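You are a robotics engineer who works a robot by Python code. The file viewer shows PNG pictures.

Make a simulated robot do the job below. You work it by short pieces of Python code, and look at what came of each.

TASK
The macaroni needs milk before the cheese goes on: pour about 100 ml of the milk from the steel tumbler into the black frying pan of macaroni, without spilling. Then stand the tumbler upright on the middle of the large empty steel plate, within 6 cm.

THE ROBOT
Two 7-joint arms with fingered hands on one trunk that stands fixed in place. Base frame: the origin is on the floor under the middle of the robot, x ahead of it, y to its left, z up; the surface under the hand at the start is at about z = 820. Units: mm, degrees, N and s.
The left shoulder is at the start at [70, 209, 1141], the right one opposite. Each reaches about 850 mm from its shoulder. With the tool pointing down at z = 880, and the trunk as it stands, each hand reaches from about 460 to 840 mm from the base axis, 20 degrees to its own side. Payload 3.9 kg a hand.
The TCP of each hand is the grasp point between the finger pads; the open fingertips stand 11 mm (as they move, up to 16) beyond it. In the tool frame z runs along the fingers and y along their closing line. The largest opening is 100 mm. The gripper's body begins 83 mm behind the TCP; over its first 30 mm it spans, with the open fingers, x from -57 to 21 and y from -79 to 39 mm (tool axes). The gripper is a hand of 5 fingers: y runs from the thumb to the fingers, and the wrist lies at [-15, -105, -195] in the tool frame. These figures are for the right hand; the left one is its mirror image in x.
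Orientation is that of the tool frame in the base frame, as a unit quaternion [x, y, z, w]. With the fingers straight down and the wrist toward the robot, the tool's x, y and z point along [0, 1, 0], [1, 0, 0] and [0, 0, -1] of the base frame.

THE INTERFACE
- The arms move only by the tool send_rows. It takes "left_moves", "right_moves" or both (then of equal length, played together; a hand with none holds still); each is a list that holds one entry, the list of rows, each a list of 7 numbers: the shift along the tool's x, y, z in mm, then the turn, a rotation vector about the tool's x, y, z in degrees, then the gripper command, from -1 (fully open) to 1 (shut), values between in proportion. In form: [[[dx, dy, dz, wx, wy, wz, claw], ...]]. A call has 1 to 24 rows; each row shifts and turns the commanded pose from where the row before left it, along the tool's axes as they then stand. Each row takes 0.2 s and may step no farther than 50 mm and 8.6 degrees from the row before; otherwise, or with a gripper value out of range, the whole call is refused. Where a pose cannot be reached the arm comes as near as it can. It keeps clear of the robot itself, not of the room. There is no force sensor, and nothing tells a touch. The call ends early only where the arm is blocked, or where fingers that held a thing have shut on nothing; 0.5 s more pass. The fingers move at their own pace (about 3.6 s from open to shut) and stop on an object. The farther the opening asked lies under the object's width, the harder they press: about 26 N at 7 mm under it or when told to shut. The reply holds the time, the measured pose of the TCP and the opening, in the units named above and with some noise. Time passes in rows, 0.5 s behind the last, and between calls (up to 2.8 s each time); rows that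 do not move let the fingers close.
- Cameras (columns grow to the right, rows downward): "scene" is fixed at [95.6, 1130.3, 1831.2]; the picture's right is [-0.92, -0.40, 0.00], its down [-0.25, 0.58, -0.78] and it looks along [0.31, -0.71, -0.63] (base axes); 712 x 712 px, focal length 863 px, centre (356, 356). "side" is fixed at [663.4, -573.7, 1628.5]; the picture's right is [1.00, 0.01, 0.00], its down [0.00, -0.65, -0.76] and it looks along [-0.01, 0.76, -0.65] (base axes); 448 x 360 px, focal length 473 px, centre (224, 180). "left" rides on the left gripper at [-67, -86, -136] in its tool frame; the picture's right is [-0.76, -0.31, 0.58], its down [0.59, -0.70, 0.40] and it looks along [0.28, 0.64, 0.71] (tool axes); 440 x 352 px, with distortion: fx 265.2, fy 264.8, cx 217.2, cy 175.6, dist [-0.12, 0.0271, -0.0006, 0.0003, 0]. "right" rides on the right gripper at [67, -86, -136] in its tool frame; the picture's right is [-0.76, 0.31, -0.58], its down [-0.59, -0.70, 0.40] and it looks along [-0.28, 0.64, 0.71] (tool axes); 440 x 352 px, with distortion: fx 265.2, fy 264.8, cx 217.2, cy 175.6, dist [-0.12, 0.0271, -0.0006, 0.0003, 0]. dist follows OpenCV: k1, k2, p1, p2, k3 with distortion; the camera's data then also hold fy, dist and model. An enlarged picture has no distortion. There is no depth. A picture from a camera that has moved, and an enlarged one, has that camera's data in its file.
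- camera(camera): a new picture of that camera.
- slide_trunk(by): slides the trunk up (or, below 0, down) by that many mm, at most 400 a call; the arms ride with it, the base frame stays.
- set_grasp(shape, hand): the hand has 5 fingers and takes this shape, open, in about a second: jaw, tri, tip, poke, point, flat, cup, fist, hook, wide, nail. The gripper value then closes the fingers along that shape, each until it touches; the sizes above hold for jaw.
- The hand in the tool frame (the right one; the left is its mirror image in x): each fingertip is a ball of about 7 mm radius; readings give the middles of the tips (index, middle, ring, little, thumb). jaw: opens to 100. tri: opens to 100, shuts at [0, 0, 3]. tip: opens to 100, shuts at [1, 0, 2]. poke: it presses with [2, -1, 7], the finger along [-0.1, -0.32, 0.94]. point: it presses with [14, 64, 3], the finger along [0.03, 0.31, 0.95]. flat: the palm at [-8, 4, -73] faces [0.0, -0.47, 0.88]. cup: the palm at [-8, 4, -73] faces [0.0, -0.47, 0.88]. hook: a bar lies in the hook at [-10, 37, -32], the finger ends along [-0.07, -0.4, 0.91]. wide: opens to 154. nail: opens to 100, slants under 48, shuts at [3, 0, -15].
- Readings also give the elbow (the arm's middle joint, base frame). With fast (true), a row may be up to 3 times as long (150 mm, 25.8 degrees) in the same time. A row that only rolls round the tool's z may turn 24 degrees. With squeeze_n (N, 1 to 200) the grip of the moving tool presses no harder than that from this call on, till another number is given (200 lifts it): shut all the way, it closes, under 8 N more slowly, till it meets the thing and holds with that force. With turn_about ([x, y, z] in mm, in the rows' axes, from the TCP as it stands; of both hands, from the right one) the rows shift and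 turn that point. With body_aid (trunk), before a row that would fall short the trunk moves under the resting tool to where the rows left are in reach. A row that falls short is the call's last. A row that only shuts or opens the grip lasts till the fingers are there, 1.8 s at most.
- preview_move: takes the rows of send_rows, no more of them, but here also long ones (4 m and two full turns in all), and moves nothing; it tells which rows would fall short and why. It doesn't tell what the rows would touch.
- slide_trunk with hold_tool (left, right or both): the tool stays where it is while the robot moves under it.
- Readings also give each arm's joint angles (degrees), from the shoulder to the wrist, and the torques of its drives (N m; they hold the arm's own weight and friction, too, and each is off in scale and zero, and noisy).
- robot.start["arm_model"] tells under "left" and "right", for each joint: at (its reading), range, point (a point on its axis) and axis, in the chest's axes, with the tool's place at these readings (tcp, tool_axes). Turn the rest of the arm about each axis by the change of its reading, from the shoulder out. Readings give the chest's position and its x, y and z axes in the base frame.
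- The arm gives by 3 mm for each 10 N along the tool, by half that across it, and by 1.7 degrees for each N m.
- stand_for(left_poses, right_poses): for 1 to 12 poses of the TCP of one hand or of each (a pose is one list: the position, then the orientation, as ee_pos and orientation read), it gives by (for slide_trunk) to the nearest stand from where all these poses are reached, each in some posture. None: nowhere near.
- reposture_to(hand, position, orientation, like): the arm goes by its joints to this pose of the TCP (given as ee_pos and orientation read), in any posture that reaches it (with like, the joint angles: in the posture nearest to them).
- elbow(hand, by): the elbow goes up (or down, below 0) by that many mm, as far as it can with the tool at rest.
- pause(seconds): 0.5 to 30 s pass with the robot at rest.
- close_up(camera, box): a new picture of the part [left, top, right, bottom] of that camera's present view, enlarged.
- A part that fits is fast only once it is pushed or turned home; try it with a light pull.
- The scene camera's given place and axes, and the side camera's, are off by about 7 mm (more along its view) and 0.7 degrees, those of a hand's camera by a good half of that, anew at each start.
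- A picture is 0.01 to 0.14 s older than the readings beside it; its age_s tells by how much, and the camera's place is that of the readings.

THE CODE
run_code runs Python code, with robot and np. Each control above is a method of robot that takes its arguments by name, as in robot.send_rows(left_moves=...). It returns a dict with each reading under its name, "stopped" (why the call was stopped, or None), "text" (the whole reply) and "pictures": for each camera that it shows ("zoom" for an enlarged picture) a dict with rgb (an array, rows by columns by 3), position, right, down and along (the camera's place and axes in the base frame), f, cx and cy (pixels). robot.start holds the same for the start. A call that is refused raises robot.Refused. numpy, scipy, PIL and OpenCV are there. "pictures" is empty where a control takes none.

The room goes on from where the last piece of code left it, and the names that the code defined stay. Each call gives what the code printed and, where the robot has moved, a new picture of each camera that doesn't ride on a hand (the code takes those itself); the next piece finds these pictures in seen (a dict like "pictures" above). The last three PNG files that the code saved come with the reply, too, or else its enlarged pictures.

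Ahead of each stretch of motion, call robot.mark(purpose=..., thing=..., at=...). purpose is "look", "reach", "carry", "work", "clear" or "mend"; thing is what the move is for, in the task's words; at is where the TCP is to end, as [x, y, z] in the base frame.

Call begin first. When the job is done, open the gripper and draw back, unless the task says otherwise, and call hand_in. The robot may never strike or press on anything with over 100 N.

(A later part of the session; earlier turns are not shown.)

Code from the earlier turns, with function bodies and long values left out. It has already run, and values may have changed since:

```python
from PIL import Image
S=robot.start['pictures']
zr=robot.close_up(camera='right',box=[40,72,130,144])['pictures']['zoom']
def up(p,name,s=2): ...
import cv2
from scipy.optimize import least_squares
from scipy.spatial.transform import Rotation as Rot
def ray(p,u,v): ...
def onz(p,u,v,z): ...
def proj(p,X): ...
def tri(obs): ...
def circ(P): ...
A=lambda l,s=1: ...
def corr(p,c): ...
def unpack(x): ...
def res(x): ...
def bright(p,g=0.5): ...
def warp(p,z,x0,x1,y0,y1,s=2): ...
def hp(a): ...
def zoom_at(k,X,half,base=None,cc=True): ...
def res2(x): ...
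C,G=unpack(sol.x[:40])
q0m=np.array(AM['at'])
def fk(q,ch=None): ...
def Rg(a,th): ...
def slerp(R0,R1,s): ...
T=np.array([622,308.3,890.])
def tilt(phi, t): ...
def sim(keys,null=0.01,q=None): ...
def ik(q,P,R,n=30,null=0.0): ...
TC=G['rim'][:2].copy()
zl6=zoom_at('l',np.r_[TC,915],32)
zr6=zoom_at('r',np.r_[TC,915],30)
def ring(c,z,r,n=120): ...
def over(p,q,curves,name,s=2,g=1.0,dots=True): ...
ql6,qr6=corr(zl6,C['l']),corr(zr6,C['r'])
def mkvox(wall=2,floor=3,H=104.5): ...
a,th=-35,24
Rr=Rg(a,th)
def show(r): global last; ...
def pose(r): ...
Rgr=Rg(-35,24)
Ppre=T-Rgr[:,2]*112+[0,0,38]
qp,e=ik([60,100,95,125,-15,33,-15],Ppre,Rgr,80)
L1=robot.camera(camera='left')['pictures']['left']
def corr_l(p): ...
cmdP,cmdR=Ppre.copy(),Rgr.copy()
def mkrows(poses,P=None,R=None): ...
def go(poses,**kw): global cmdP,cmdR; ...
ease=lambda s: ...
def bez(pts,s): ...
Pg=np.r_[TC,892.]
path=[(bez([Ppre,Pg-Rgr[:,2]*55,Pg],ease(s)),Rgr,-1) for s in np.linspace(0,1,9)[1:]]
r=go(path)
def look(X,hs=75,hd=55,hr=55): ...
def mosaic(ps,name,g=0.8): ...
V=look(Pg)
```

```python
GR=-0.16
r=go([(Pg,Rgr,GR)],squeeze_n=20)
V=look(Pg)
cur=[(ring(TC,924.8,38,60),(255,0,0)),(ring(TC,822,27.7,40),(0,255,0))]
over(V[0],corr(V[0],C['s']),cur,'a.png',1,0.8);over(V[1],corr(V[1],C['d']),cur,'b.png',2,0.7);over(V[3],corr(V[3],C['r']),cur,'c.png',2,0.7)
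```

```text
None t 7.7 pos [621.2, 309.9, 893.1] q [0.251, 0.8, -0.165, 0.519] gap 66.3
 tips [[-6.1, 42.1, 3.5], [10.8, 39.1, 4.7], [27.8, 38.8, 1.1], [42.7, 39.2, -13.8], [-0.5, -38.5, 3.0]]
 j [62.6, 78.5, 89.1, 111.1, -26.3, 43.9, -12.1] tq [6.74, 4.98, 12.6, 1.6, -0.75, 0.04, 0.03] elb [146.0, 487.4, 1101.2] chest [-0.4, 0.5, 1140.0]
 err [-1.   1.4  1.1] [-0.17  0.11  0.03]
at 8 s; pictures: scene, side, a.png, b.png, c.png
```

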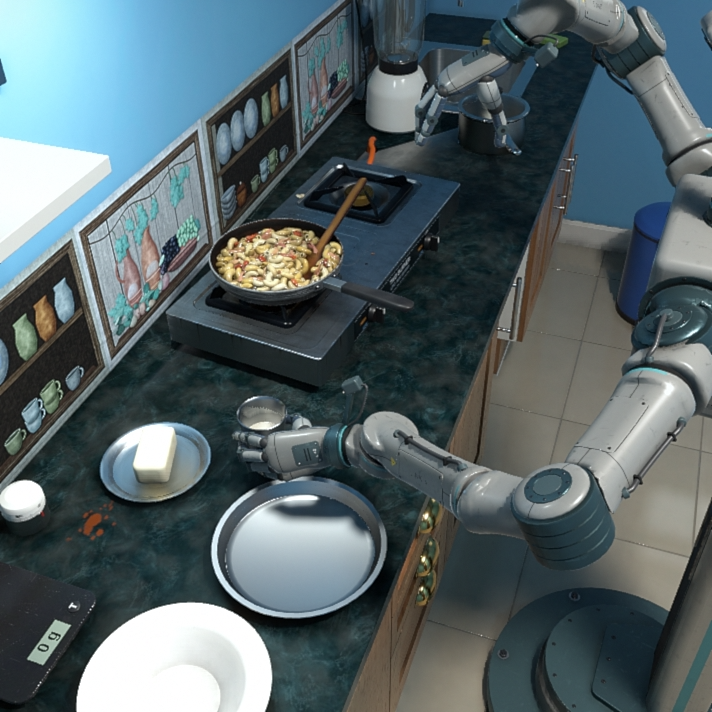

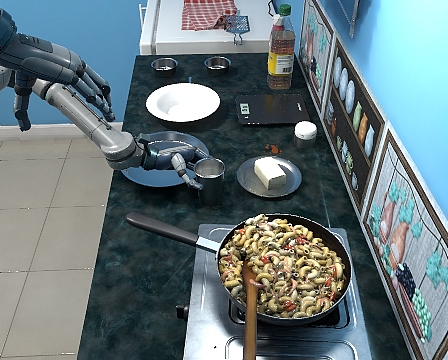

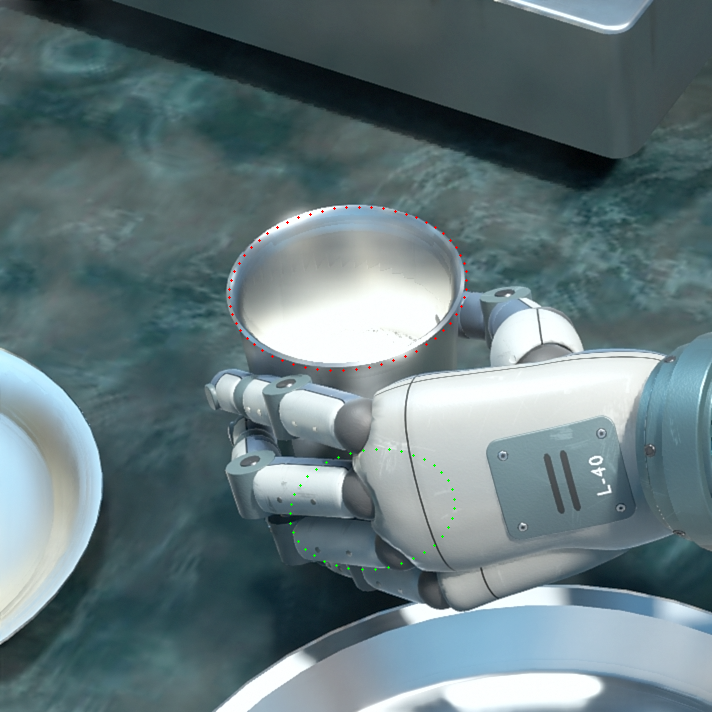

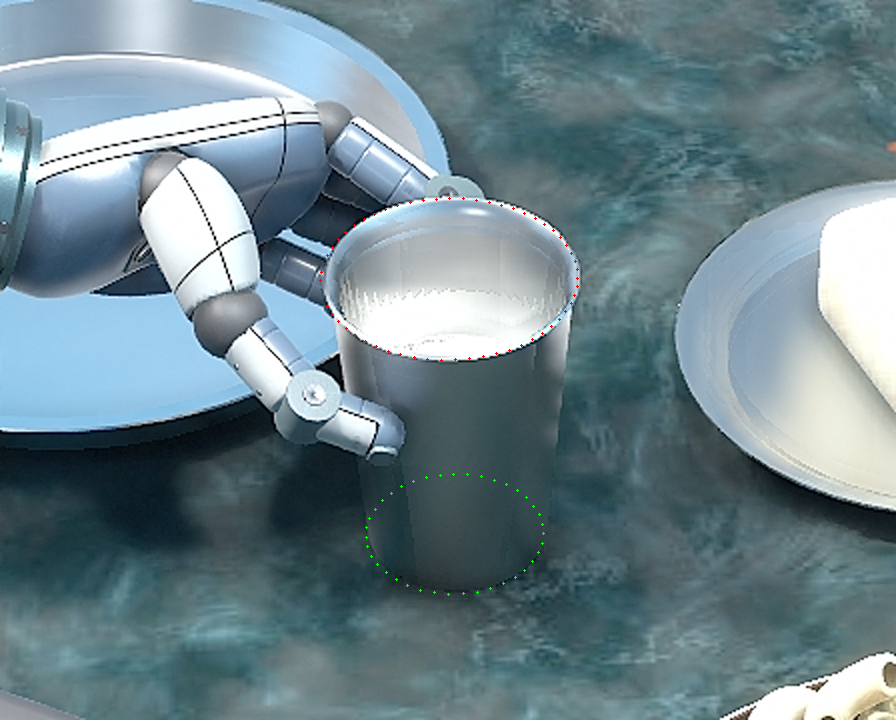

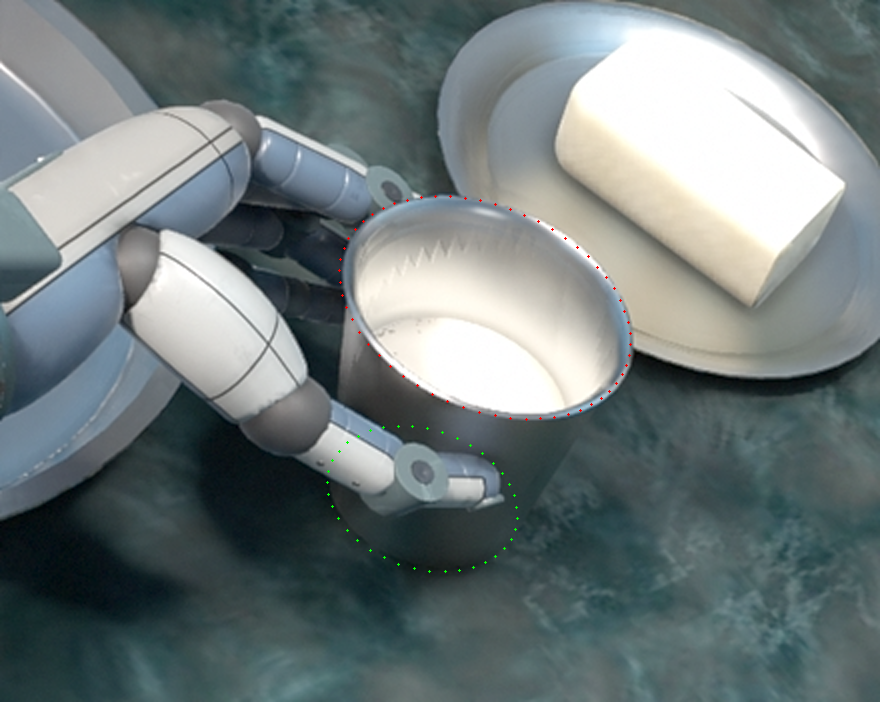

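```python
LB=[165,125,325,253]
Lref=robot.close_up(camera='left',box=LB)['pictures']['zoom'];ref_pose=pose(last)
phi=-90;dvec=np.array([0,-1.,0]);AP=-40
lip0=dvec*38+[0,0,32.]
def pour_pose(t,lip):
    Tt=tilt(phi,t);return np.array(lip,float)-Tt@lip0,Tt@Rg(AP,24)
Pe,Re=pour_pose(30,[778,0,1102])
ctrl=[Pg,Pg+[0,0,175],[690,225,1100],Pe]
ss=np.linspace(0,1,400);B=np.array([bez(ctrl,s) for s in ss]);al=np.r_[0,np.cumsum(np.linalg.norm(np.diff(B,axis=0),axis=1))]
path=[];N=18
for i in range(1,N+1):
    u=ease(i/N);s=np.interp(u*al[-1],al,ss)
    t=30*ease(np.clip((i/N-0.55)/0.45,0,1))
    path.append((bez(ctrl,s),tilt(phi,t)@Rg(-35+(AP+35)*u,24),GR));print(np.round(path[-1][0]),round(t),end=';')
pv=robot.preview_move(left_moves=[mkrows(path)])['text'];print(pv)
assert 'every row is in reach' in pv
r=go(path)
def cup_curves(r):
    P,R=pose(r);M=R@ref_pose[1].T
    f=lambda X:(X-ref_pose[0])@M.T+P
    return [(f(ring(TC,924.8,38,60)),(255,0,0)),(f(ring(TC,822,27.7,40)),(0,255,0))]
V=look(cmdP,70,50,70);cur=cup_curves(r)
L2=robot.close_up(camera='left',box=LB)['pictures']['zoom']
over(V[0],corr(V[0],C['s']),cur,'a.png',1,0.8);over(V[1],corr(V[1],C['d']),cur,'b.png',2,1);mosaic([Lref,L2],'c.png')
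```

```text
[622. 309. 896.] 0;[622. 308. 907.] 0;[623. 308. 924.] 0;[625. 305. 946.] 0;[628. 301. 971.] 0;[ 635.  292. 1000.] 0;[ 645.  278. 1027.] 0;[ 659.  257. 1051.] 0;[ 675.  232. 1069.] 0;[ 693.  204. 1080.] 0;[ 710.  175. 1087.] 2;[ 726.  146. 1091.] 5;[ 741.  120. 1093.] 10;[ 753.   97. 1094.] 15;[ 764.   77. 1094.] 21;[ 771.   62. 1094.] 25;[ 776.   52. 1093.] 29;[ 778.   49. 1093.] 30;every row is in reach
left fingertips at the last pose, as now bent (base frame): [[810.0, 71.0, 1111.0], [803.0, 81.0, 1098.0], [795.0, 92.0, 1089.0], [780.0, 108.0, 1089.0], [756.0, 23.0, 1077.0]]
None t 11.7 pos [779.3, 49.1, 1093.2] q [0.408, 0.81, 0.022, 0.42] gap 61.7
 tips [[-6.1, 41.3, 4.2], [11.3, 38.5, 4.5], [27.5, 34.6, 0.9], [42.1, 36.0, -12.9], [-1.0, -39.6, 3.1]]
 j [96.2, 24.1, 85.8, 77.2, 3.6, 74.8, -75.4] tq [13.33, 0.7, 14.5, -0.21, -1.4, -0.81, 0.06] elb [344.5, 297.5, 1168.0] chest [0.0, 0.3, 1140.3]
 err [ 1.3  0.2 -0.1] [-0.26  0.13  0.07]
at 12 s; pictures: scene, side, a.png, b.png, c.png
```

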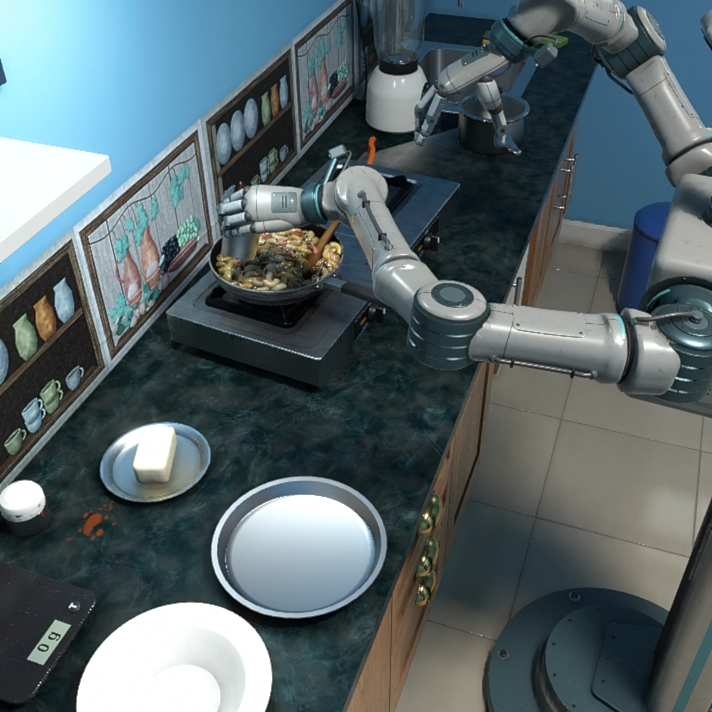

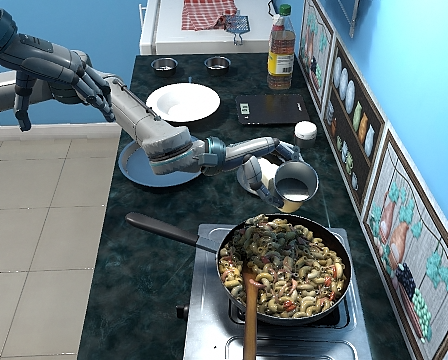

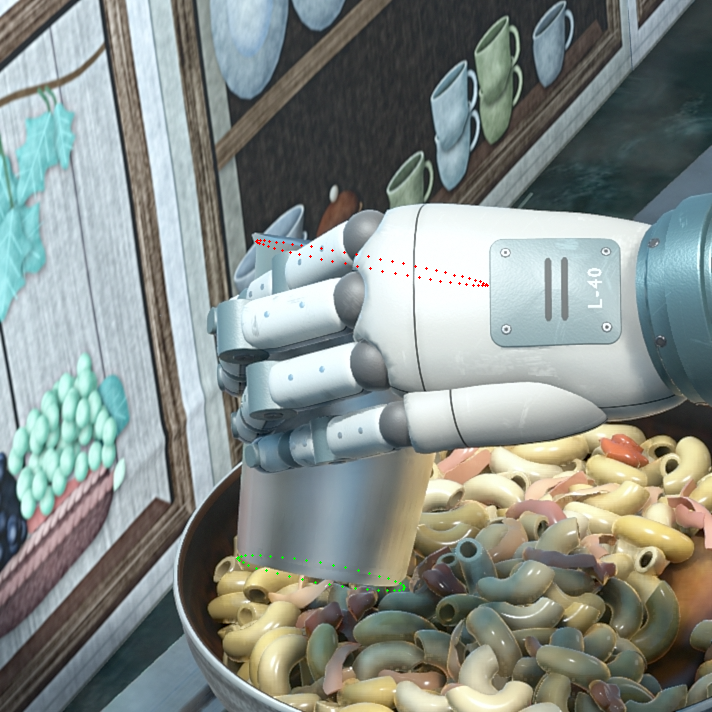

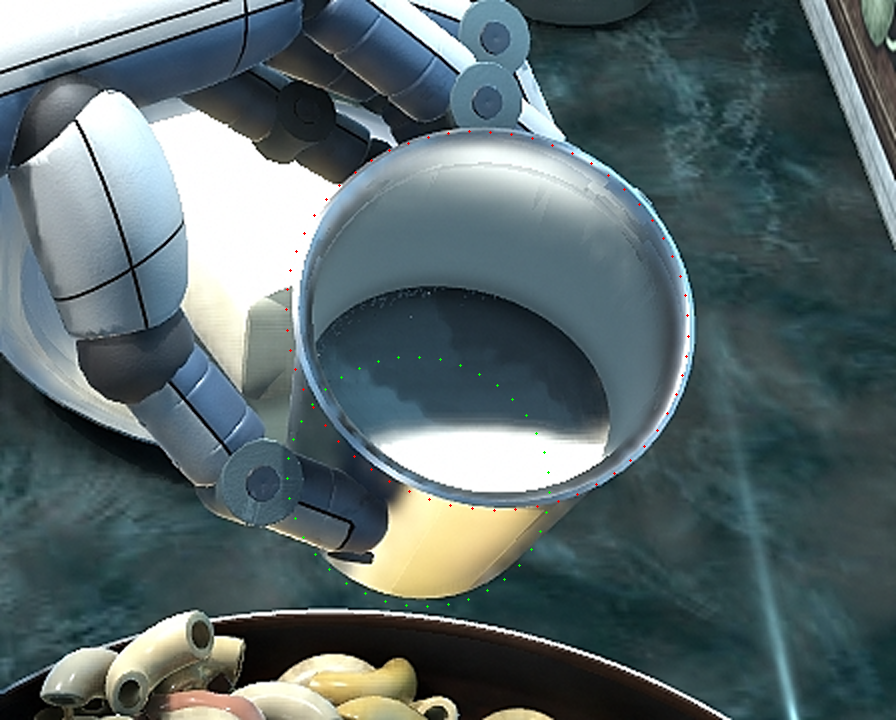

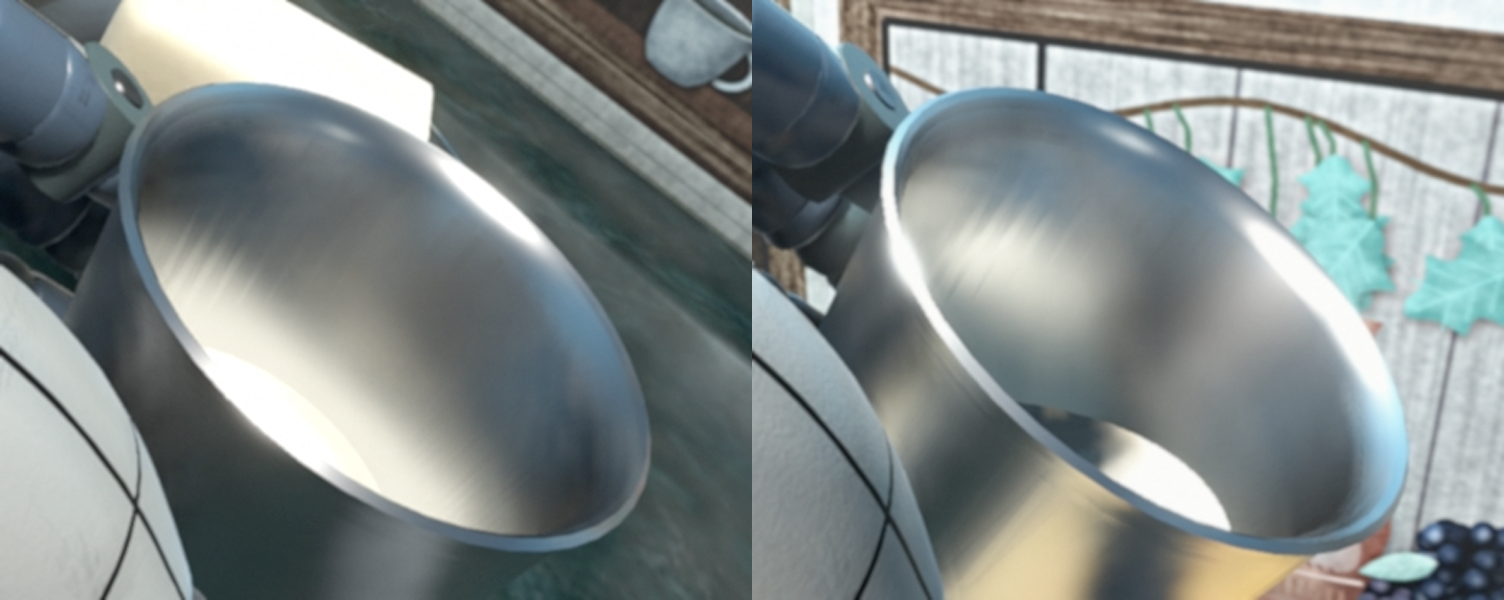

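```python
V30=V;r30=last
def edge_refine(p,uv,w=4,closed=True):
    g=cv2.GaussianBlur(p['rgb'].astype(np.float32),(0,0),0.8);out=[]
    for i in range(len(uv)):
        tn=uv[(i+1)%len(uv)]-uv[i-1];n=np.array([tn[1],-tn[0]]);n/=np.linalg.norm(n)
        s=np.arange(-w,w+.01,.25);P=(uv[i]+s[:,None]*n-0.5).astype(np.float32)
        v=cv2.remap(g,P[:,0][None],P[:,1][None],cv2.INTER_CUBIC)[0];d=np.linalg.norm(np.gradient(v,axis=0),axis=1)
        out.append(uv[i]+s[d.argmax()]*n)
    return np.array(out)
def plane_hit(q,uv,c,n):
    o,d=ray(q,*uv);return o+d*((c-o)@n)/(d@n)
def fit_cup(rims,bots,walls,c0,n0):
    def un(x):
        n=Rot.from_rotvec(np.radians([x[3],x[4],x[5]])).apply(n0);return c0+x[:3],n
    def f(x):
        c,n=un(x);r=[np.array(x[3:])@n0]
        for q,pts in rims:r+=[np.linalg.norm(plane_hit(q,uv,c,n)-c)-38 for uv in pts]
        for q,pts in bots:
            e1=np.cross(n,[1,0,0]);e1/=np.linalg.norm(e1);e2=np.cross(n,e1);t=np.linspace(0,2*np.pi,360)[:,None]
            X=c-102.6*n+27.7*(np.cos(t)*e1+np.sin(t)*e2);U=proj(q,X).astype(np.float32);sc=((c-q['position'])@q['along'])/q['f']
            r+=[cv2.pointPolygonTest(U,(float(u),float(v)),True)*sc for u,v in pts]
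        for q,pts in walls:
            for uv in pts:
                o,d=ray(q,*uv);s=(c-o)@d+np.arange(-150,150,.5);X=o+s[:,None]*d-c;h=X@n
                r.append(np.min(np.linalg.norm(X-h[:,None]*n,axis=1)-(27.9+(h+102.6)*0.082)))
        return np.array(r)
    s=least_squares(f,np.full(6,0.1),diff_step=None,x_scale=1.0,jac=lambda x:np.array([(f(x+e*0.05)-f(x-e*0.05))/0.1 for e in np.eye(6)]).T);c,n=un(s.x)
    print('c',np.round(c,1),'d',np.round(s.x,2),'tilt',round(np.degrees(np.arccos(n[2])),2),'az',round(np.degrees(np.arctan2(n[1],n[0])),1),'rms',round(np.std(s.fun),2));return c,n
def cup_nom(r):
    P,R=pose(r);M=R@ref_pose[1].T;return M@(np.r_[TC,924.8]-ref_pose[0])+P,M[:,2]
c0,n0=cup_nom(r30);print(c0,np.degrees(np.arccos(n0[2])))
qd=corr(V[1],C['d']);qs=corr(V[0],C['s']);ql=corr_l(L2);k=600/L2['rgb'].shape[0]
rd=A([(294,315),(306,245),(342,184),(400,143),(480,127),(560,139),(635,183),(680,247),(696,320),(682,395),(640,457),(580,494),(505,507),(420,492),(350,445),(307,380)],2)
rl=(A([(881,180),(893,130),(935,97),(1005,87),(1100,104),(1200,156),(1290,231),(1360,315),(1400,390),(1408,445),(1392,505),(1345,544),(1280,554),(1190,535),(1100,492),(1010,423),(935,335),(893,253)])-[752,0])/k
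bd=A([(335,563),(360,583),(395,595),(425,598),(460,594),(495,577)],2)
wd=A([(530,548),(565,510),(293,370),(289,430)],2)
bs=A([(245,563),(290,574),(340,582),(385,586)]);ws=A([(242,470),(239,540),(255,265),(432,465),(420,520),(409,570)])
c,n=fit_cup([(qd,rd),(ql,rl)],[(qd,bd),(qs,bs)],[(qd,wd),(qs,ws)],c0,n0)
c_d,n_d=fit_cup([(qd,rd)],[(qd,bd)],[(qd,wd)],c0,n0)
c_l,n_l=fit_cup([(ql,rl)],[],[],c0,n0)
rl0=A([(118,190),(130,135),(170,96),(240,83),(340,97),(440,150),(530,226),(600,312),(640,385),(651,440),(636,500),(590,541),(520,552),(430,535),(340,491),(250,421),(175,335),(133,255)])/k
fit_cup([(corr_l(Lref),rl0)],[],[],np.r_[TC,924.8],np.array([0,0,1.]))
# milk plane
md=A([(316,345),(335,318),(375,296),(430,286),(490,291),(540,313),(580,350),(604,395),(609,430)],2)
ml=(A([(1030,403),(1070,410),(1120,424),(1170,452),(1205,484),(1229,520)])-[752,0])/k
def milkfit(obsm):
    def f(x):
        r=[]
        for q,pts,c,n in obsm:
            for uv in pts:
                X=onz(q,*uv,c[2]+x[0])-c;h=X@n;r.append(np.linalg.norm(X-h*n)-(27.9+(h+102.6)*0.082-x[1]))
        return np.array(r)
    s=least_squares(f,[-40,2]);print('milk dz, wall',np.round(s.x,2),'on axis',round(s.x[0]/obsm[0][3][2],1),'rms',round(np.std(s.fun),2));return s.x
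milkfit([(qd,md,c_d,n_d)]);milkfit([(ql,ml,c_l,n_l)]);milkfit([(qd,md,c,n),(ql,ml,c,n)])
```

```text
[ 780.13996374   32.03399257 1119.9534276 ] 29.898717083064504
c [ 781.1   32.  1121.1] d [0.97 0.   1.14 0.59 0.45 0.26] tilt 30.5 az -88.9 rms 0.4
c [ 780.8   29.  1123.5] d [ 0.67 -3.05  3.58  0.89  0.67  0.38] tilt 30.8 az -88.4 rms 0.26
c [ 781.7   32.4 1120.8] d [ 1.53  0.33  0.81  0.7  -0.17 -0.1 ] tilt 30.59 az -90.3 rms 0.24
c [622.1 309.7 926.8] d [-0.1   1.16  1.96  1.15 -0.24 -0.  ] tilt 1.17 az -101.7 rms 0.34
milk dz, wall [-42.07   2.39] on axis -49.0 rms 0.35
milk dz, wall [-43.25   0.23] on axis -50.2 rms 0.44
milk dz, wall [-41.35   2.49] on axis -48.0 rms 0.42
at 12 s; pictures: none, as the robot has not moved
```

```python
from scipy.interpolate import PchipInterpolator
lipf=PchipInterpolator([0,30,52,72,80],[[778,25,1125],[778,0,1102],[776,-10,1062],[775,-13,1034],[775,-13,1028]])
ts=list(30+np.cumsum([3,5,5.5,5,3.5]))+list(52+np.cumsum([1.8,1.4]+[1.1]*14+[0.9,0.5]))
path=[(*pour_pose(t,lipf(t)),GR) for t in ts];print(np.round(ts,1))
pv=robot.preview_move(left_moves=[mkrows(path)])['text'];print(pv)
assert 'every row is in reach' in pv
robot.mark(purpose='work',thing='milk from the steel tumbler into the black frying pan',at=path[-1][0].tolist())
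r=go(path);r72=r
V=look(cmdP+[0,-10,-15],70,55,70);cur=cup_curves(r)
L3=robot.close_up(camera='left',box=[165,125,365,285])['pictures']['zoom']
over(V[0],corr(V[0],C['s']),cur,'a.png',1,0.8);over(V[1],corr(V[1],C['d']),cur,'b.png',2,0.8);up(L3,'c.png')
```

```text
[33.  38.  43.5 48.5 52.  53.8 55.2 56.3 57.4 58.5 59.6 60.7 61.8 62.9
 64.  65.1 66.2 67.3 68.4 69.5 70.6 71.5 72. ]
every row is in reach
left fingertips at the last pose, as now bent (base frame): [[806.0, 34.0, 1088.0], [799.0, 49.0, 1085.0], [790.0, 64.0, 1084.0], [776.0, 75.0, 1094.0], [752.0, 20.0, 1030.0]]
None t 16.6 pos [776.4, 28.6, 1061.9] q [0.532, 0.747, 0.314, 0.247] gap 61.8
 tips [[-6.1, 41.3, 4.2], [11.3, 38.5, 4.5], [26.4, 34.0, 0.4], [42.1, 36.0, -12.9], [0.1, -39.0, 2.9]]
 j [101.6, 10.0, 68.2, 69.6, -5.0, 85.7, -100.2] tq [13.37, 0.68, 11.59, -3.49, -1.39, -0.25, 0.07] elb [358.2, 232.0, 1191.0] chest [-0.2, -0.6, 1141.5]
 err [ 1.4 -0.6  1.6] [ 0.01 -0.26  0.06]
at 17 s; pictures: scene, side, a.png, b.png, c.png
```

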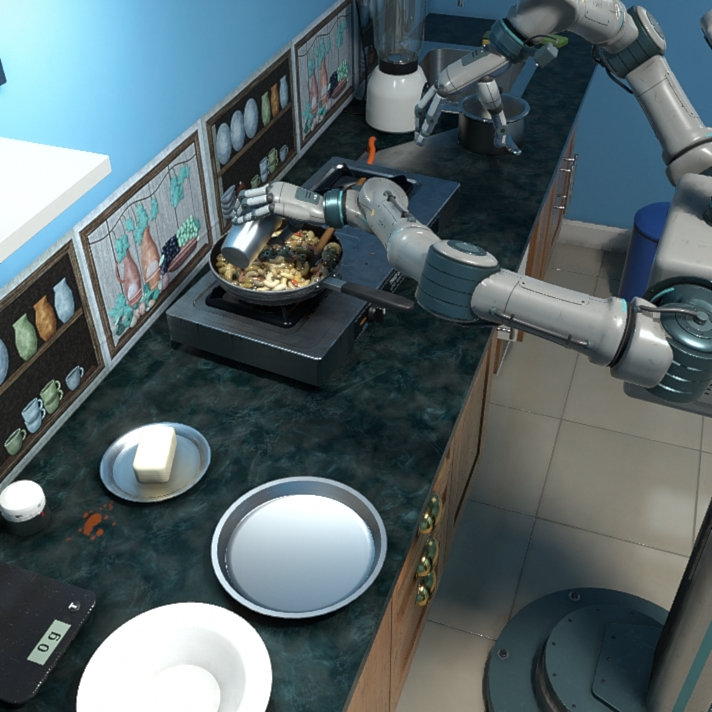

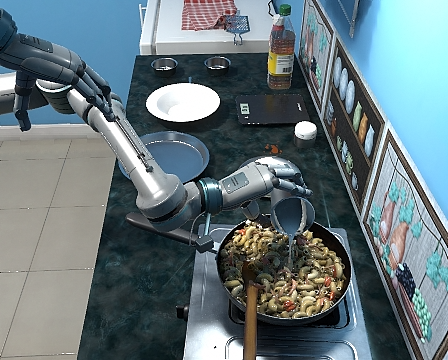

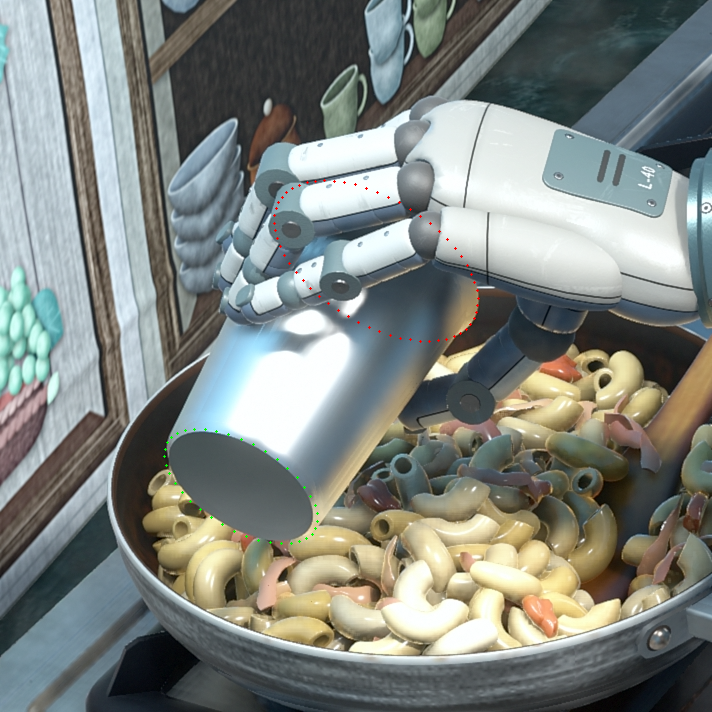

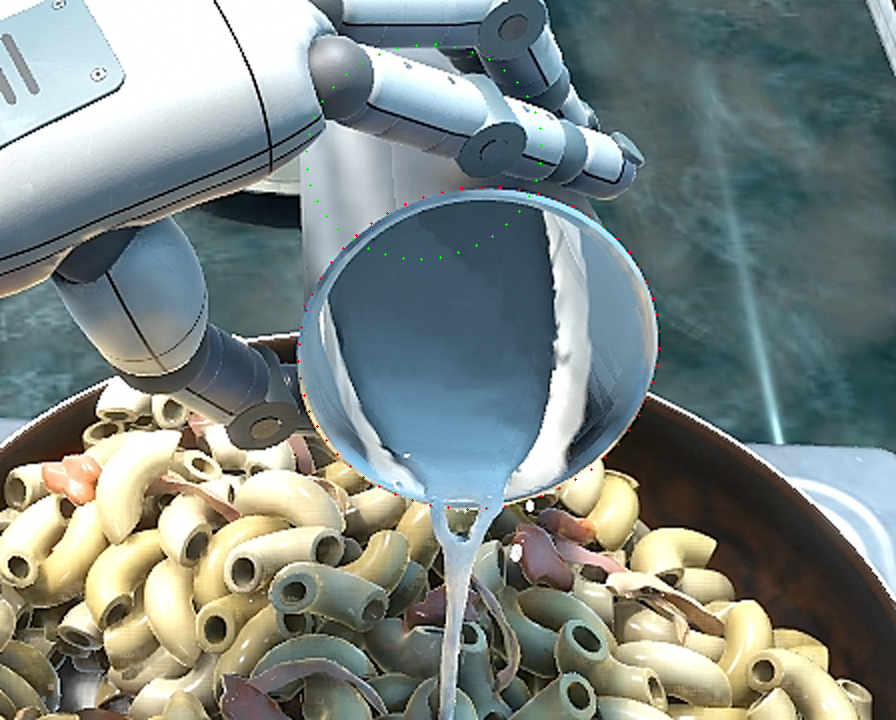

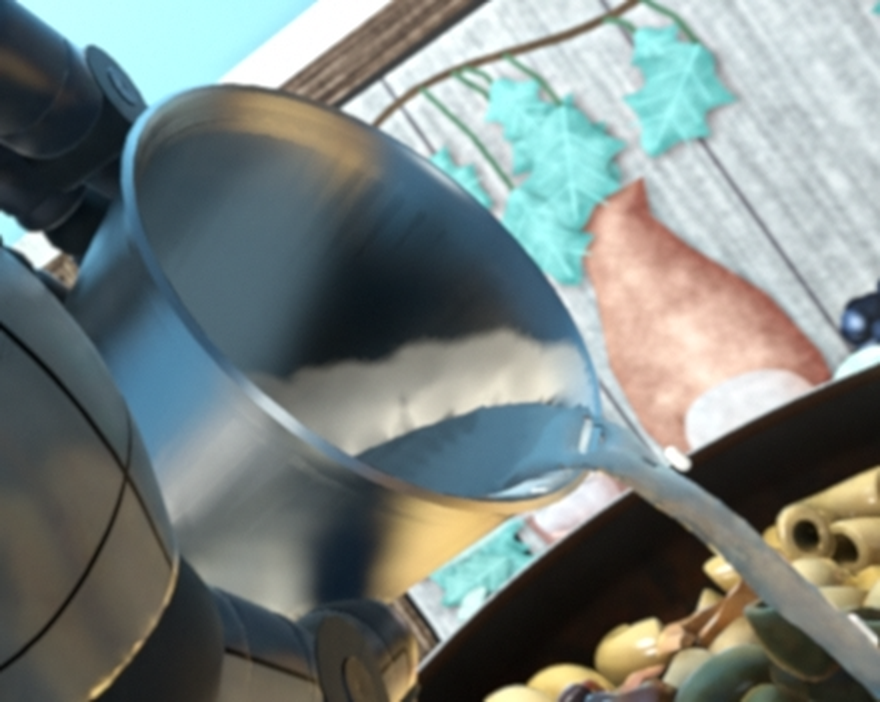

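```python
V72=V;L72=L3
rr=robot.close_up(camera='left',box=[165,125,365,285]);L4=rr['pictures']['zoom'];print(rr.get('t'),rr['text'])
D4=zoom_at('d',cmdP+[0,-10,-15],55)
up(bright(D4,0.8),'b.png');up(L4,'c.png')
c0,n0=cup_nom(r72);print(c0,np.degrees(np.arccos(n0[2])))
qd=corr(V72[1],C['d']);qs=corr(V72[0],C['s']);ql=corr_l(L72)
rd=A([(299,355),(312,295),(350,240),(410,203),(490,188),(565,202),(622,243),(653,295),(660,345),(645,410),(600,465),(540,498),(400,499),(345,461),(310,410)],2)
rl=A([(121,180),(132,128),(170,94),(230,84),(320,100),(410,147),(490,213),(555,290),(590,355),(560,499),(490,513),(400,497),(320,458),(240,395),(170,315),(133,240)],2)
bs=A([(168,455),(175,480),(200,511),(235,533),(275,542),(300,538)]);ws=A([(175,428),(200,372),(222,326),(325,515),(380,445),(440,367)])
wd=A([(302,170),(304,240)],2)
c,n=fit_cup([(qd,rd),(ql,rl)],[(qs,bs)],[(qd,wd),(qs,ws)],c0,n0)
c_d,n_d=fit_cup([(qd,rd)],[],[(qd,wd)],c0,n0)
c_l,n_l=fit_cup([(ql,rl)],[],[],c0,n0)
```

```text
None 2.07 times; it has an f, cx and cy of its own
[ 777.15244335   -2.02452236 1070.22301003] 72.16772255236903
c [ 776.7   -1.6 1069.6] d [-0.42  0.46 -0.57  0.83 -0.02 -0.05] tilt 73.0 az -90.2 rms 0.48
c [ 776.9   -3.6 1071.5] d [-0.22 -1.6   1.28 -0.55  0.14  0.43] tilt 71.61 az -89.7 rms 0.2
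c [ 776.    -1.8 1069.8] d [-1.18  0.22 -0.43  0.98 -0.06 -0.18] tilt 73.15 az -90.3 rms 0.2
at 20 s; pictures: b.png, c.png
```

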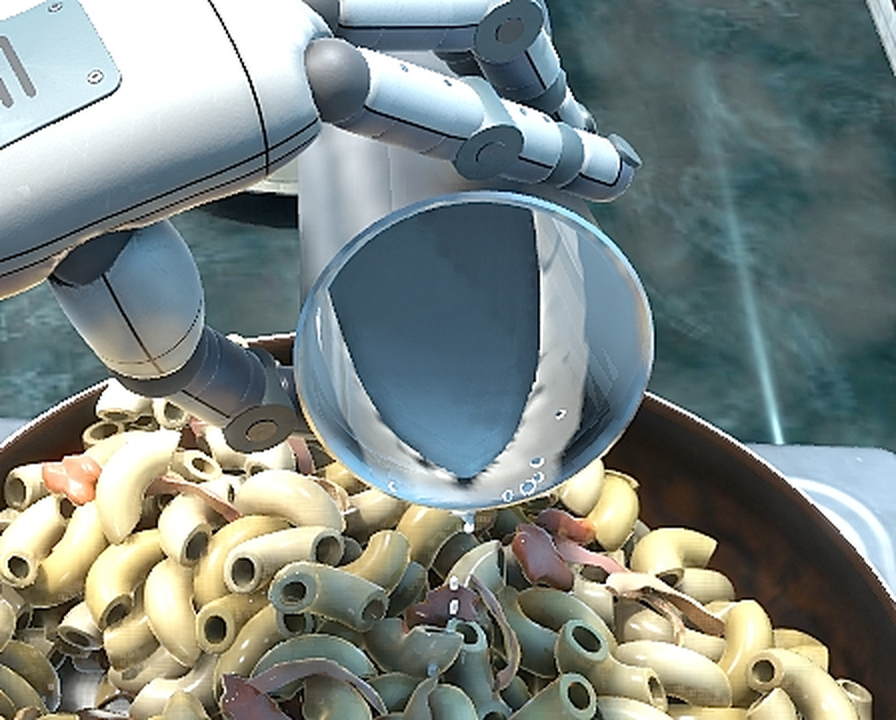

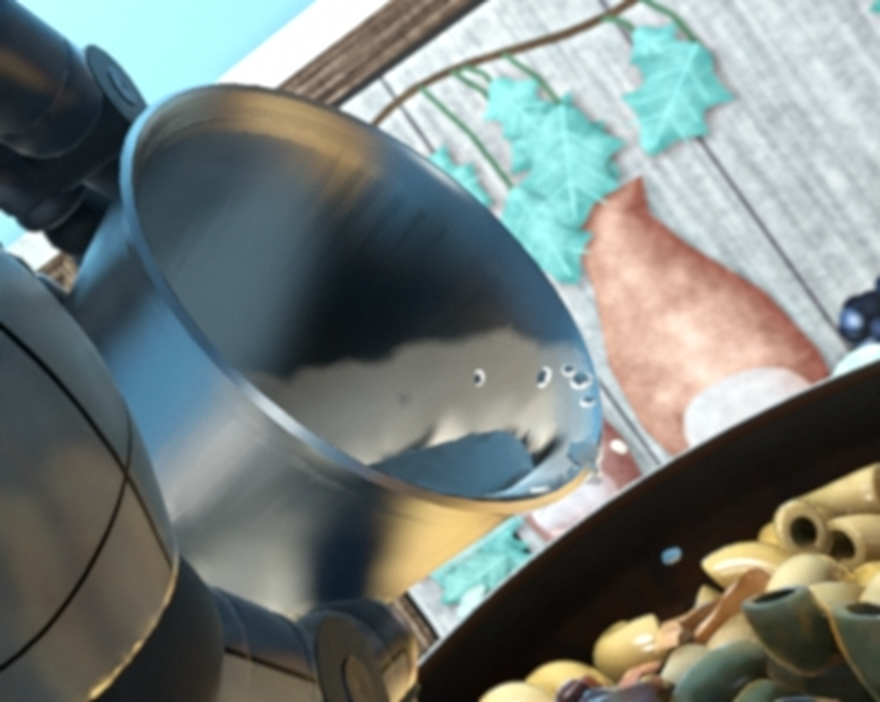

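```python
qd4=corr(D4,C['d'])
md=A([(331,292),(342,335),(358,380),(380,420),(535,215),(538,260),(540,310),(537,360),(525,405)],2)
ml=A([(378,464),(400,454),(440,445),(470,436)],2)
xa=milkfit([(qd4,md,c_d,n)]);xb=milkfit([(qd4,md,c,n),(corr_l(L4),ml,c_l,n_l)])
def level(q,pts,c,n,wall):
    def f(x):
        X=np.array([onz(q,*uv,c[2]+x[0])-c for uv in pts]);h=X@n
        return np.linalg.norm(X-h[:,None]*n,axis=1)-(27.9+(h+102.6)*0.082-wall)
    return least_squares(f,[-34]).x[0]
def vol(dz,t,wall,floor):
    g=np.arange(-38,38,0.5)+.25;h=np.arange(-104+floor,0,0.25)+.125
    X,Y,Z=np.meshgrid(g,g,h,indexing='ij');t=np.radians(t)
    return ((X**2+Y**2<(27.9+(Z+102.6)*0.082-wall)**2)&(Z*np.cos(t)-X*np.sin(t)<dz)).sum()*.0625/1000
m0=A([(318,312),(345,297),(390,293),(440,301),(490,324),(530,362),(551,398)],2)
for wall,fl in ((1.2,2),(2,2),(2,4),(2.4,4),(2.4,7)):
    l0=level(corr(zr,C['r']),m0,np.r_[TC,924.8],np.array([0,0,1.]),wall);l1=level(qd4,md,c_d,n,wall);l2=level(corr_l(L4),ml,c_l,n_l,wall)
    v0=vol(l0,0,wall,fl);v1=vol(l1,73,wall,fl);v2=vol(l2,73.1,wall,fl)
    print(wall,fl,np.round([l0,l1,l2],1),'V0',round(v0),'left',round(v1),round(v2),'poured',round(v0-v1),round(v0-v2))
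```

```text
milk dz, wall [-40.32  -1.69] on axis -137.9 rms 0.84
milk dz, wall [-33.9    2.06] on axis -115.9 rms 0.66
1.2 2 [-48.5 -35.8 -34.3] V0 141 left 32 38 poured 110 103
2 2 [-47.4 -34.6 -33.9] V0 136 left 33 35 poured 103 101
2 4 [-47.4 -34.6 -33.9] V0 132 left 31 34 poured 101 98
2.4 4 [-46.9 -33.9 -33.7] V0 130 left 32 33 poured 98 97
2.4 7 [-46.9 -33.9 -33.7] V0 123 left 30 30 poured 94 93
at 20 s; pictures: none, as the robot has not moved
```

```python
tb=[68,61,53,45,37,29,21,13,6,1.5,-0.6]
lipb=PchipInterpolator([-1,30,52,72],[[765,28,1132],[775,0,1106],[776,-10,1066],[775,-13,1034]])
path1=[(*pour_pose(t,lipb(t)),GR) for t in tb]
Pu,Ru,_=path1[-1]
PL=np.r_[G['plate'][:2],895.];yawd=7
ctrl=[Pu,[660,220,1115],PL+[0,0,190],PL]
B=np.array([bez(ctrl,s) for s in ss]);al=np.r_[0,np.cumsum(np.linalg.norm(np.diff(B,axis=0),axis=1))]
w=np.array([4,11,19,27,33,37,39,40,40,40,40,39,37,34,30,26,22,17,13,9,6,4,2.5,1.5]);us=np.cumsum(w)/w.sum()
path2=[(bez(ctrl,np.interp(u*al[-1],al,ss)),Rot.from_euler('z',yawd*u,degrees=True).as_matrix()@Ru,GR) for u in us]
print([np.round(p[0]).astype(int).tolist() for p in path1+path2])
robot.mark(purpose='work',thing='milk from the steel tumbler into the black frying pan',at=Pu.tolist())
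r=go(path1)
assert r['stopped'] is None
pv=robot.preview_move(left_moves=[mkrows(path2)])['text'];print(pv)
assert 'every row is in reach' in pv
robot.mark(purpose='carry',thing='steel tumbler',at=PL.tolist())
r=go(path2);rp=r
V=look(cmdP+[0,0,-25],90,55,60);cur=cup_curves(r)
L5=robot.close_up(camera='left',box=LB)['pictures']['zoom']
over(V[0],corr(V[0],C['s']),cur,'a.png',1,0.8);over(V[1],corr(V[1],C['d']),cur,'b.png',2,0.8);mosaic([Lref,L5],'c.png')
```

```text
[[775, 31, 1063], [776, 35, 1069], [776, 38, 1075], [776, 42, 1084], [775, 46, 1093], [775, 49, 1098], [774, 53, 1100], [771, 57, 1101], [768, 61, 1101], [766, 64, 1100], [765, 65, 1099], [763, 69, 1100], [757, 78, 1101], [746, 93, 1102], [731, 116, 1103], [712, 143, 1103], [691, 173, 1102], [668, 205, 1099], [645, 238, 1095], [622, 270, 1088], [600, 302, 1079], [578, 333, 1067], [557, 362, 1052], [538, 388, 1033], [523, 410, 1012], [511, 426, 990], [503, 437, 968], [498, 444, 947], [495, 448, 931], [494, 450, 918], [494, 450, 909], [493, 451, 903], [493, 451, 899], [493, 451, 897], [493, 451, 895]]
None t 22.9 pos [766.4, 66.4, 1098.7] q [0.283, 0.788, -0.19, 0.513] gap 62.4
 tips [[-6.1, 41.3, 4.2], [11.3, 38.5, 4.5], [27.4, 34.9, 1.3], [41.6, 34.9, -13.2], [1.2, -39.3, 3.1]]
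 j [85.8, 34.3, 99.2, 86.1, 6.3, 65.7, -54.3] tq [11.88, -0.66, 14.82, 1.03, -1.08, -1.02, 0.09] elb [322.1, 347.0, 1129.4] chest [-0.2, -0.6, 1142.0]
 err [ 1.2  1.2 -0.8] [-0.    0.09  0.15]
every row is in reach
left fingertips at the last pose, as now bent (base frame): [[520.0, 482.0, 899.0], [513.0, 483.0, 884.0], [503.0, 486.0, 869.0], [487.0, 496.0, 862.0], [473.0, 417.0, 894.0]]
None t 28.1 pos [490.9, 449.3, 895.8] q [0.234, 0.804, -0.159, 0.524] gap 61.9
 tips [[-6.1, 41.3, 4.2], [11.3, 38.5, 4.5], [28.0, 34.0, 0.8], [41.6, 34.9, -13.2], [0.2, -38.7, 3.1]]
 j [112.8, 120.1, 43.3, 117.6, -17.6, 13.5, -23.0] tq [0.9, -5.57, 12.26, 3.28, -0.26, -0.25, -0.04] elb [-39.8, 465.8, 1070.3] chest [-0.8, 1.0, 1142.6]
 err [-2.3 -1.5  0.8] [-0.1   0.09  0.16]
at 28 s; pictures: scene, side, a.png, b.png, c.png
```

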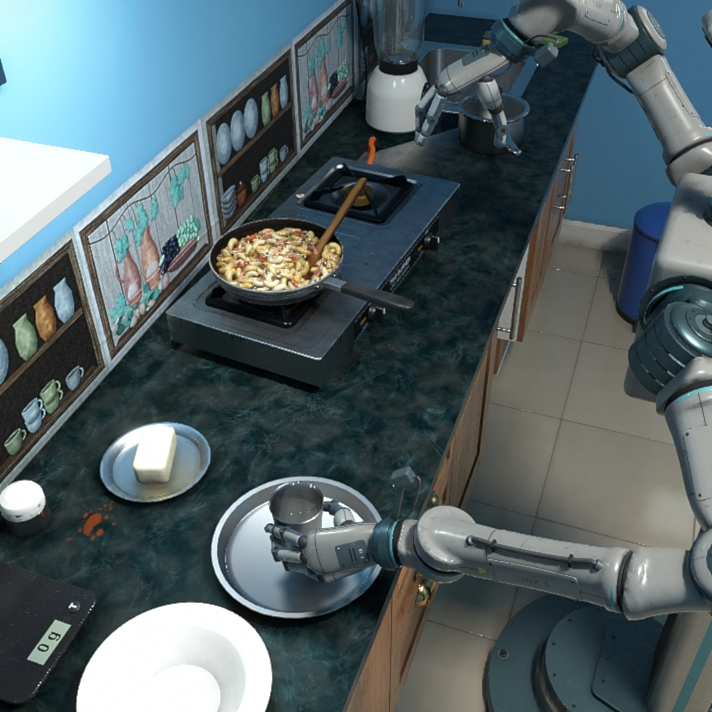

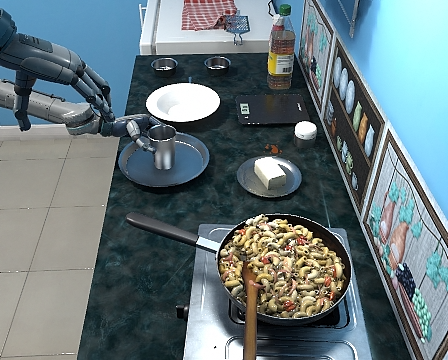

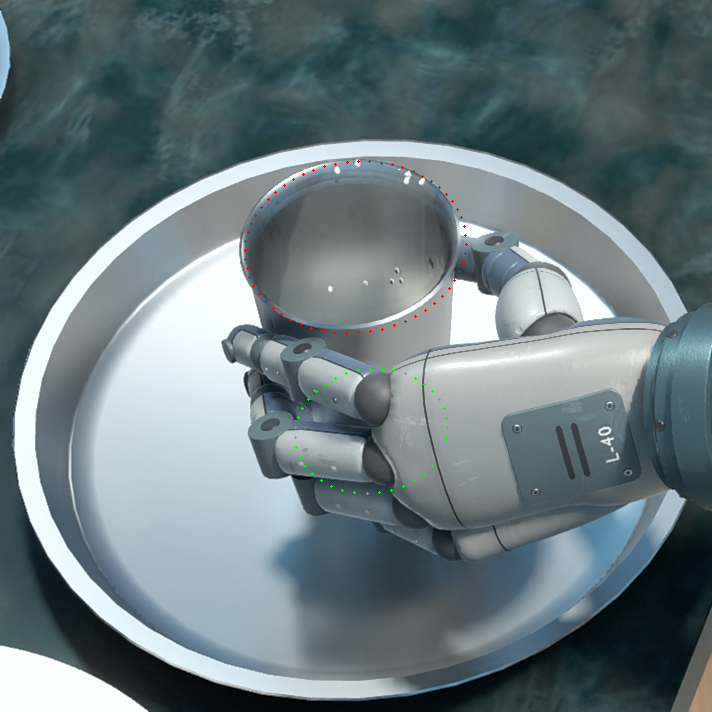

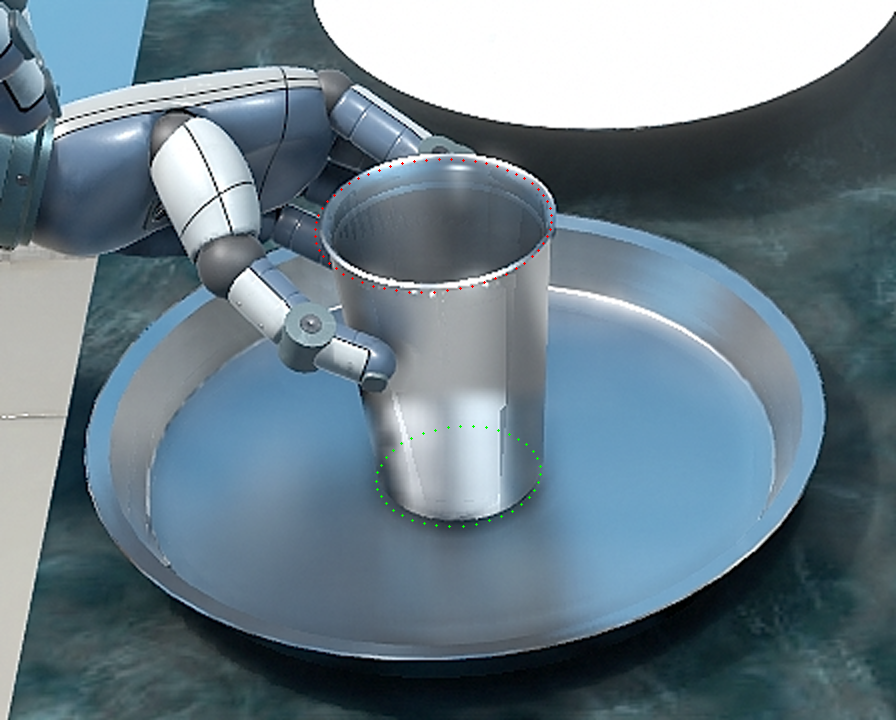

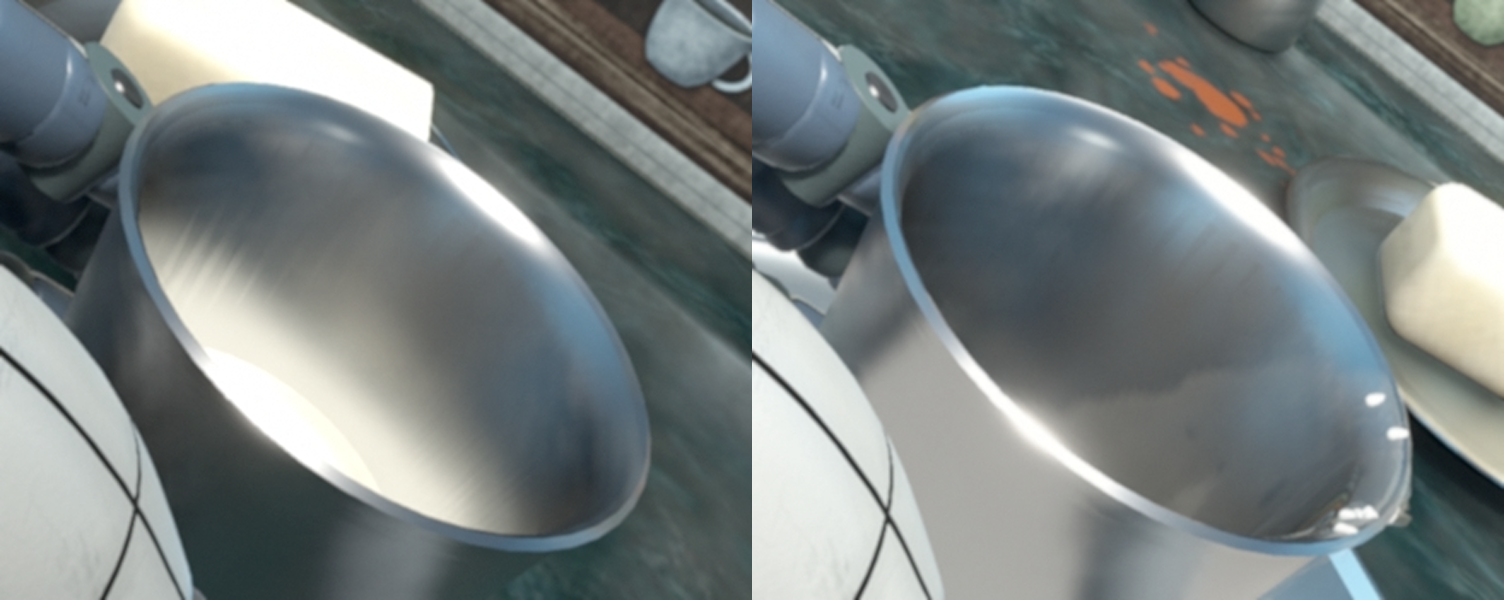

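```python
robot.mark(purpose='carry',thing='steel tumbler',at=(cmdP+[0,0,-3]).tolist())
r=go([(cmdP+[0,0,-1.8],cmdR,GR),(cmdP+[0,0,-3],cmdR,GR)])
D6=zoom_at('d',PL+[0,0,-25],55);mosaic([V[1],D6],'a.png')
zt=cmdR[:,2]
Pend=cmdP-zt*75+[0,0,135]
ret=[(cmdP,cmdR,-1)]+[(bez([cmdP,cmdP-zt*60+[0,0,10],Pend],ease(s)),cmdR,-1) for s in np.linspace(0,1,10)[1:]]
print(Pend,robot.preview_move(left_moves=[mkrows(ret)])['text'])
```

```text
None t 28.6 pos [490.5, 449.3, 895.3] q [0.234, 0.803, -0.159, 0.524] gap 61.9
 tips [[-6.1, 41.3, 4.2], [11.3, 38.5, 4.5], [28.0, 34.0, 0.8], [41.6, 34.9, -13.2], [0.2, -38.7, 3.1]]
 j [113.3, 120.3, 42.8, 117.5, -17.8, 13.3, -22.9] tq [0.3, -5.2, 9.79, 2.35, -0.25, -0.14, 0.02] elb [-40.3, 469.9, 1071.4] chest [-1.2, 0.8, 1142.7]
 err [-2.7 -1.5  3.3] [-0.12  0.03  0.13]
[ 435.70391473  488.42624268 1057.0423859 ] every row is in reach
left fingertips at the last pose, as now bent (base frame): [[463.0, 519.0, 1061.0], [455.0, 520.0, 1046.0], [445.0, 522.0, 1031.0], [430.0, 533.0, 1024.0], [416.0, 454.0, 1057.0]]
at 29 s; pictures: scene, side, a.png
```

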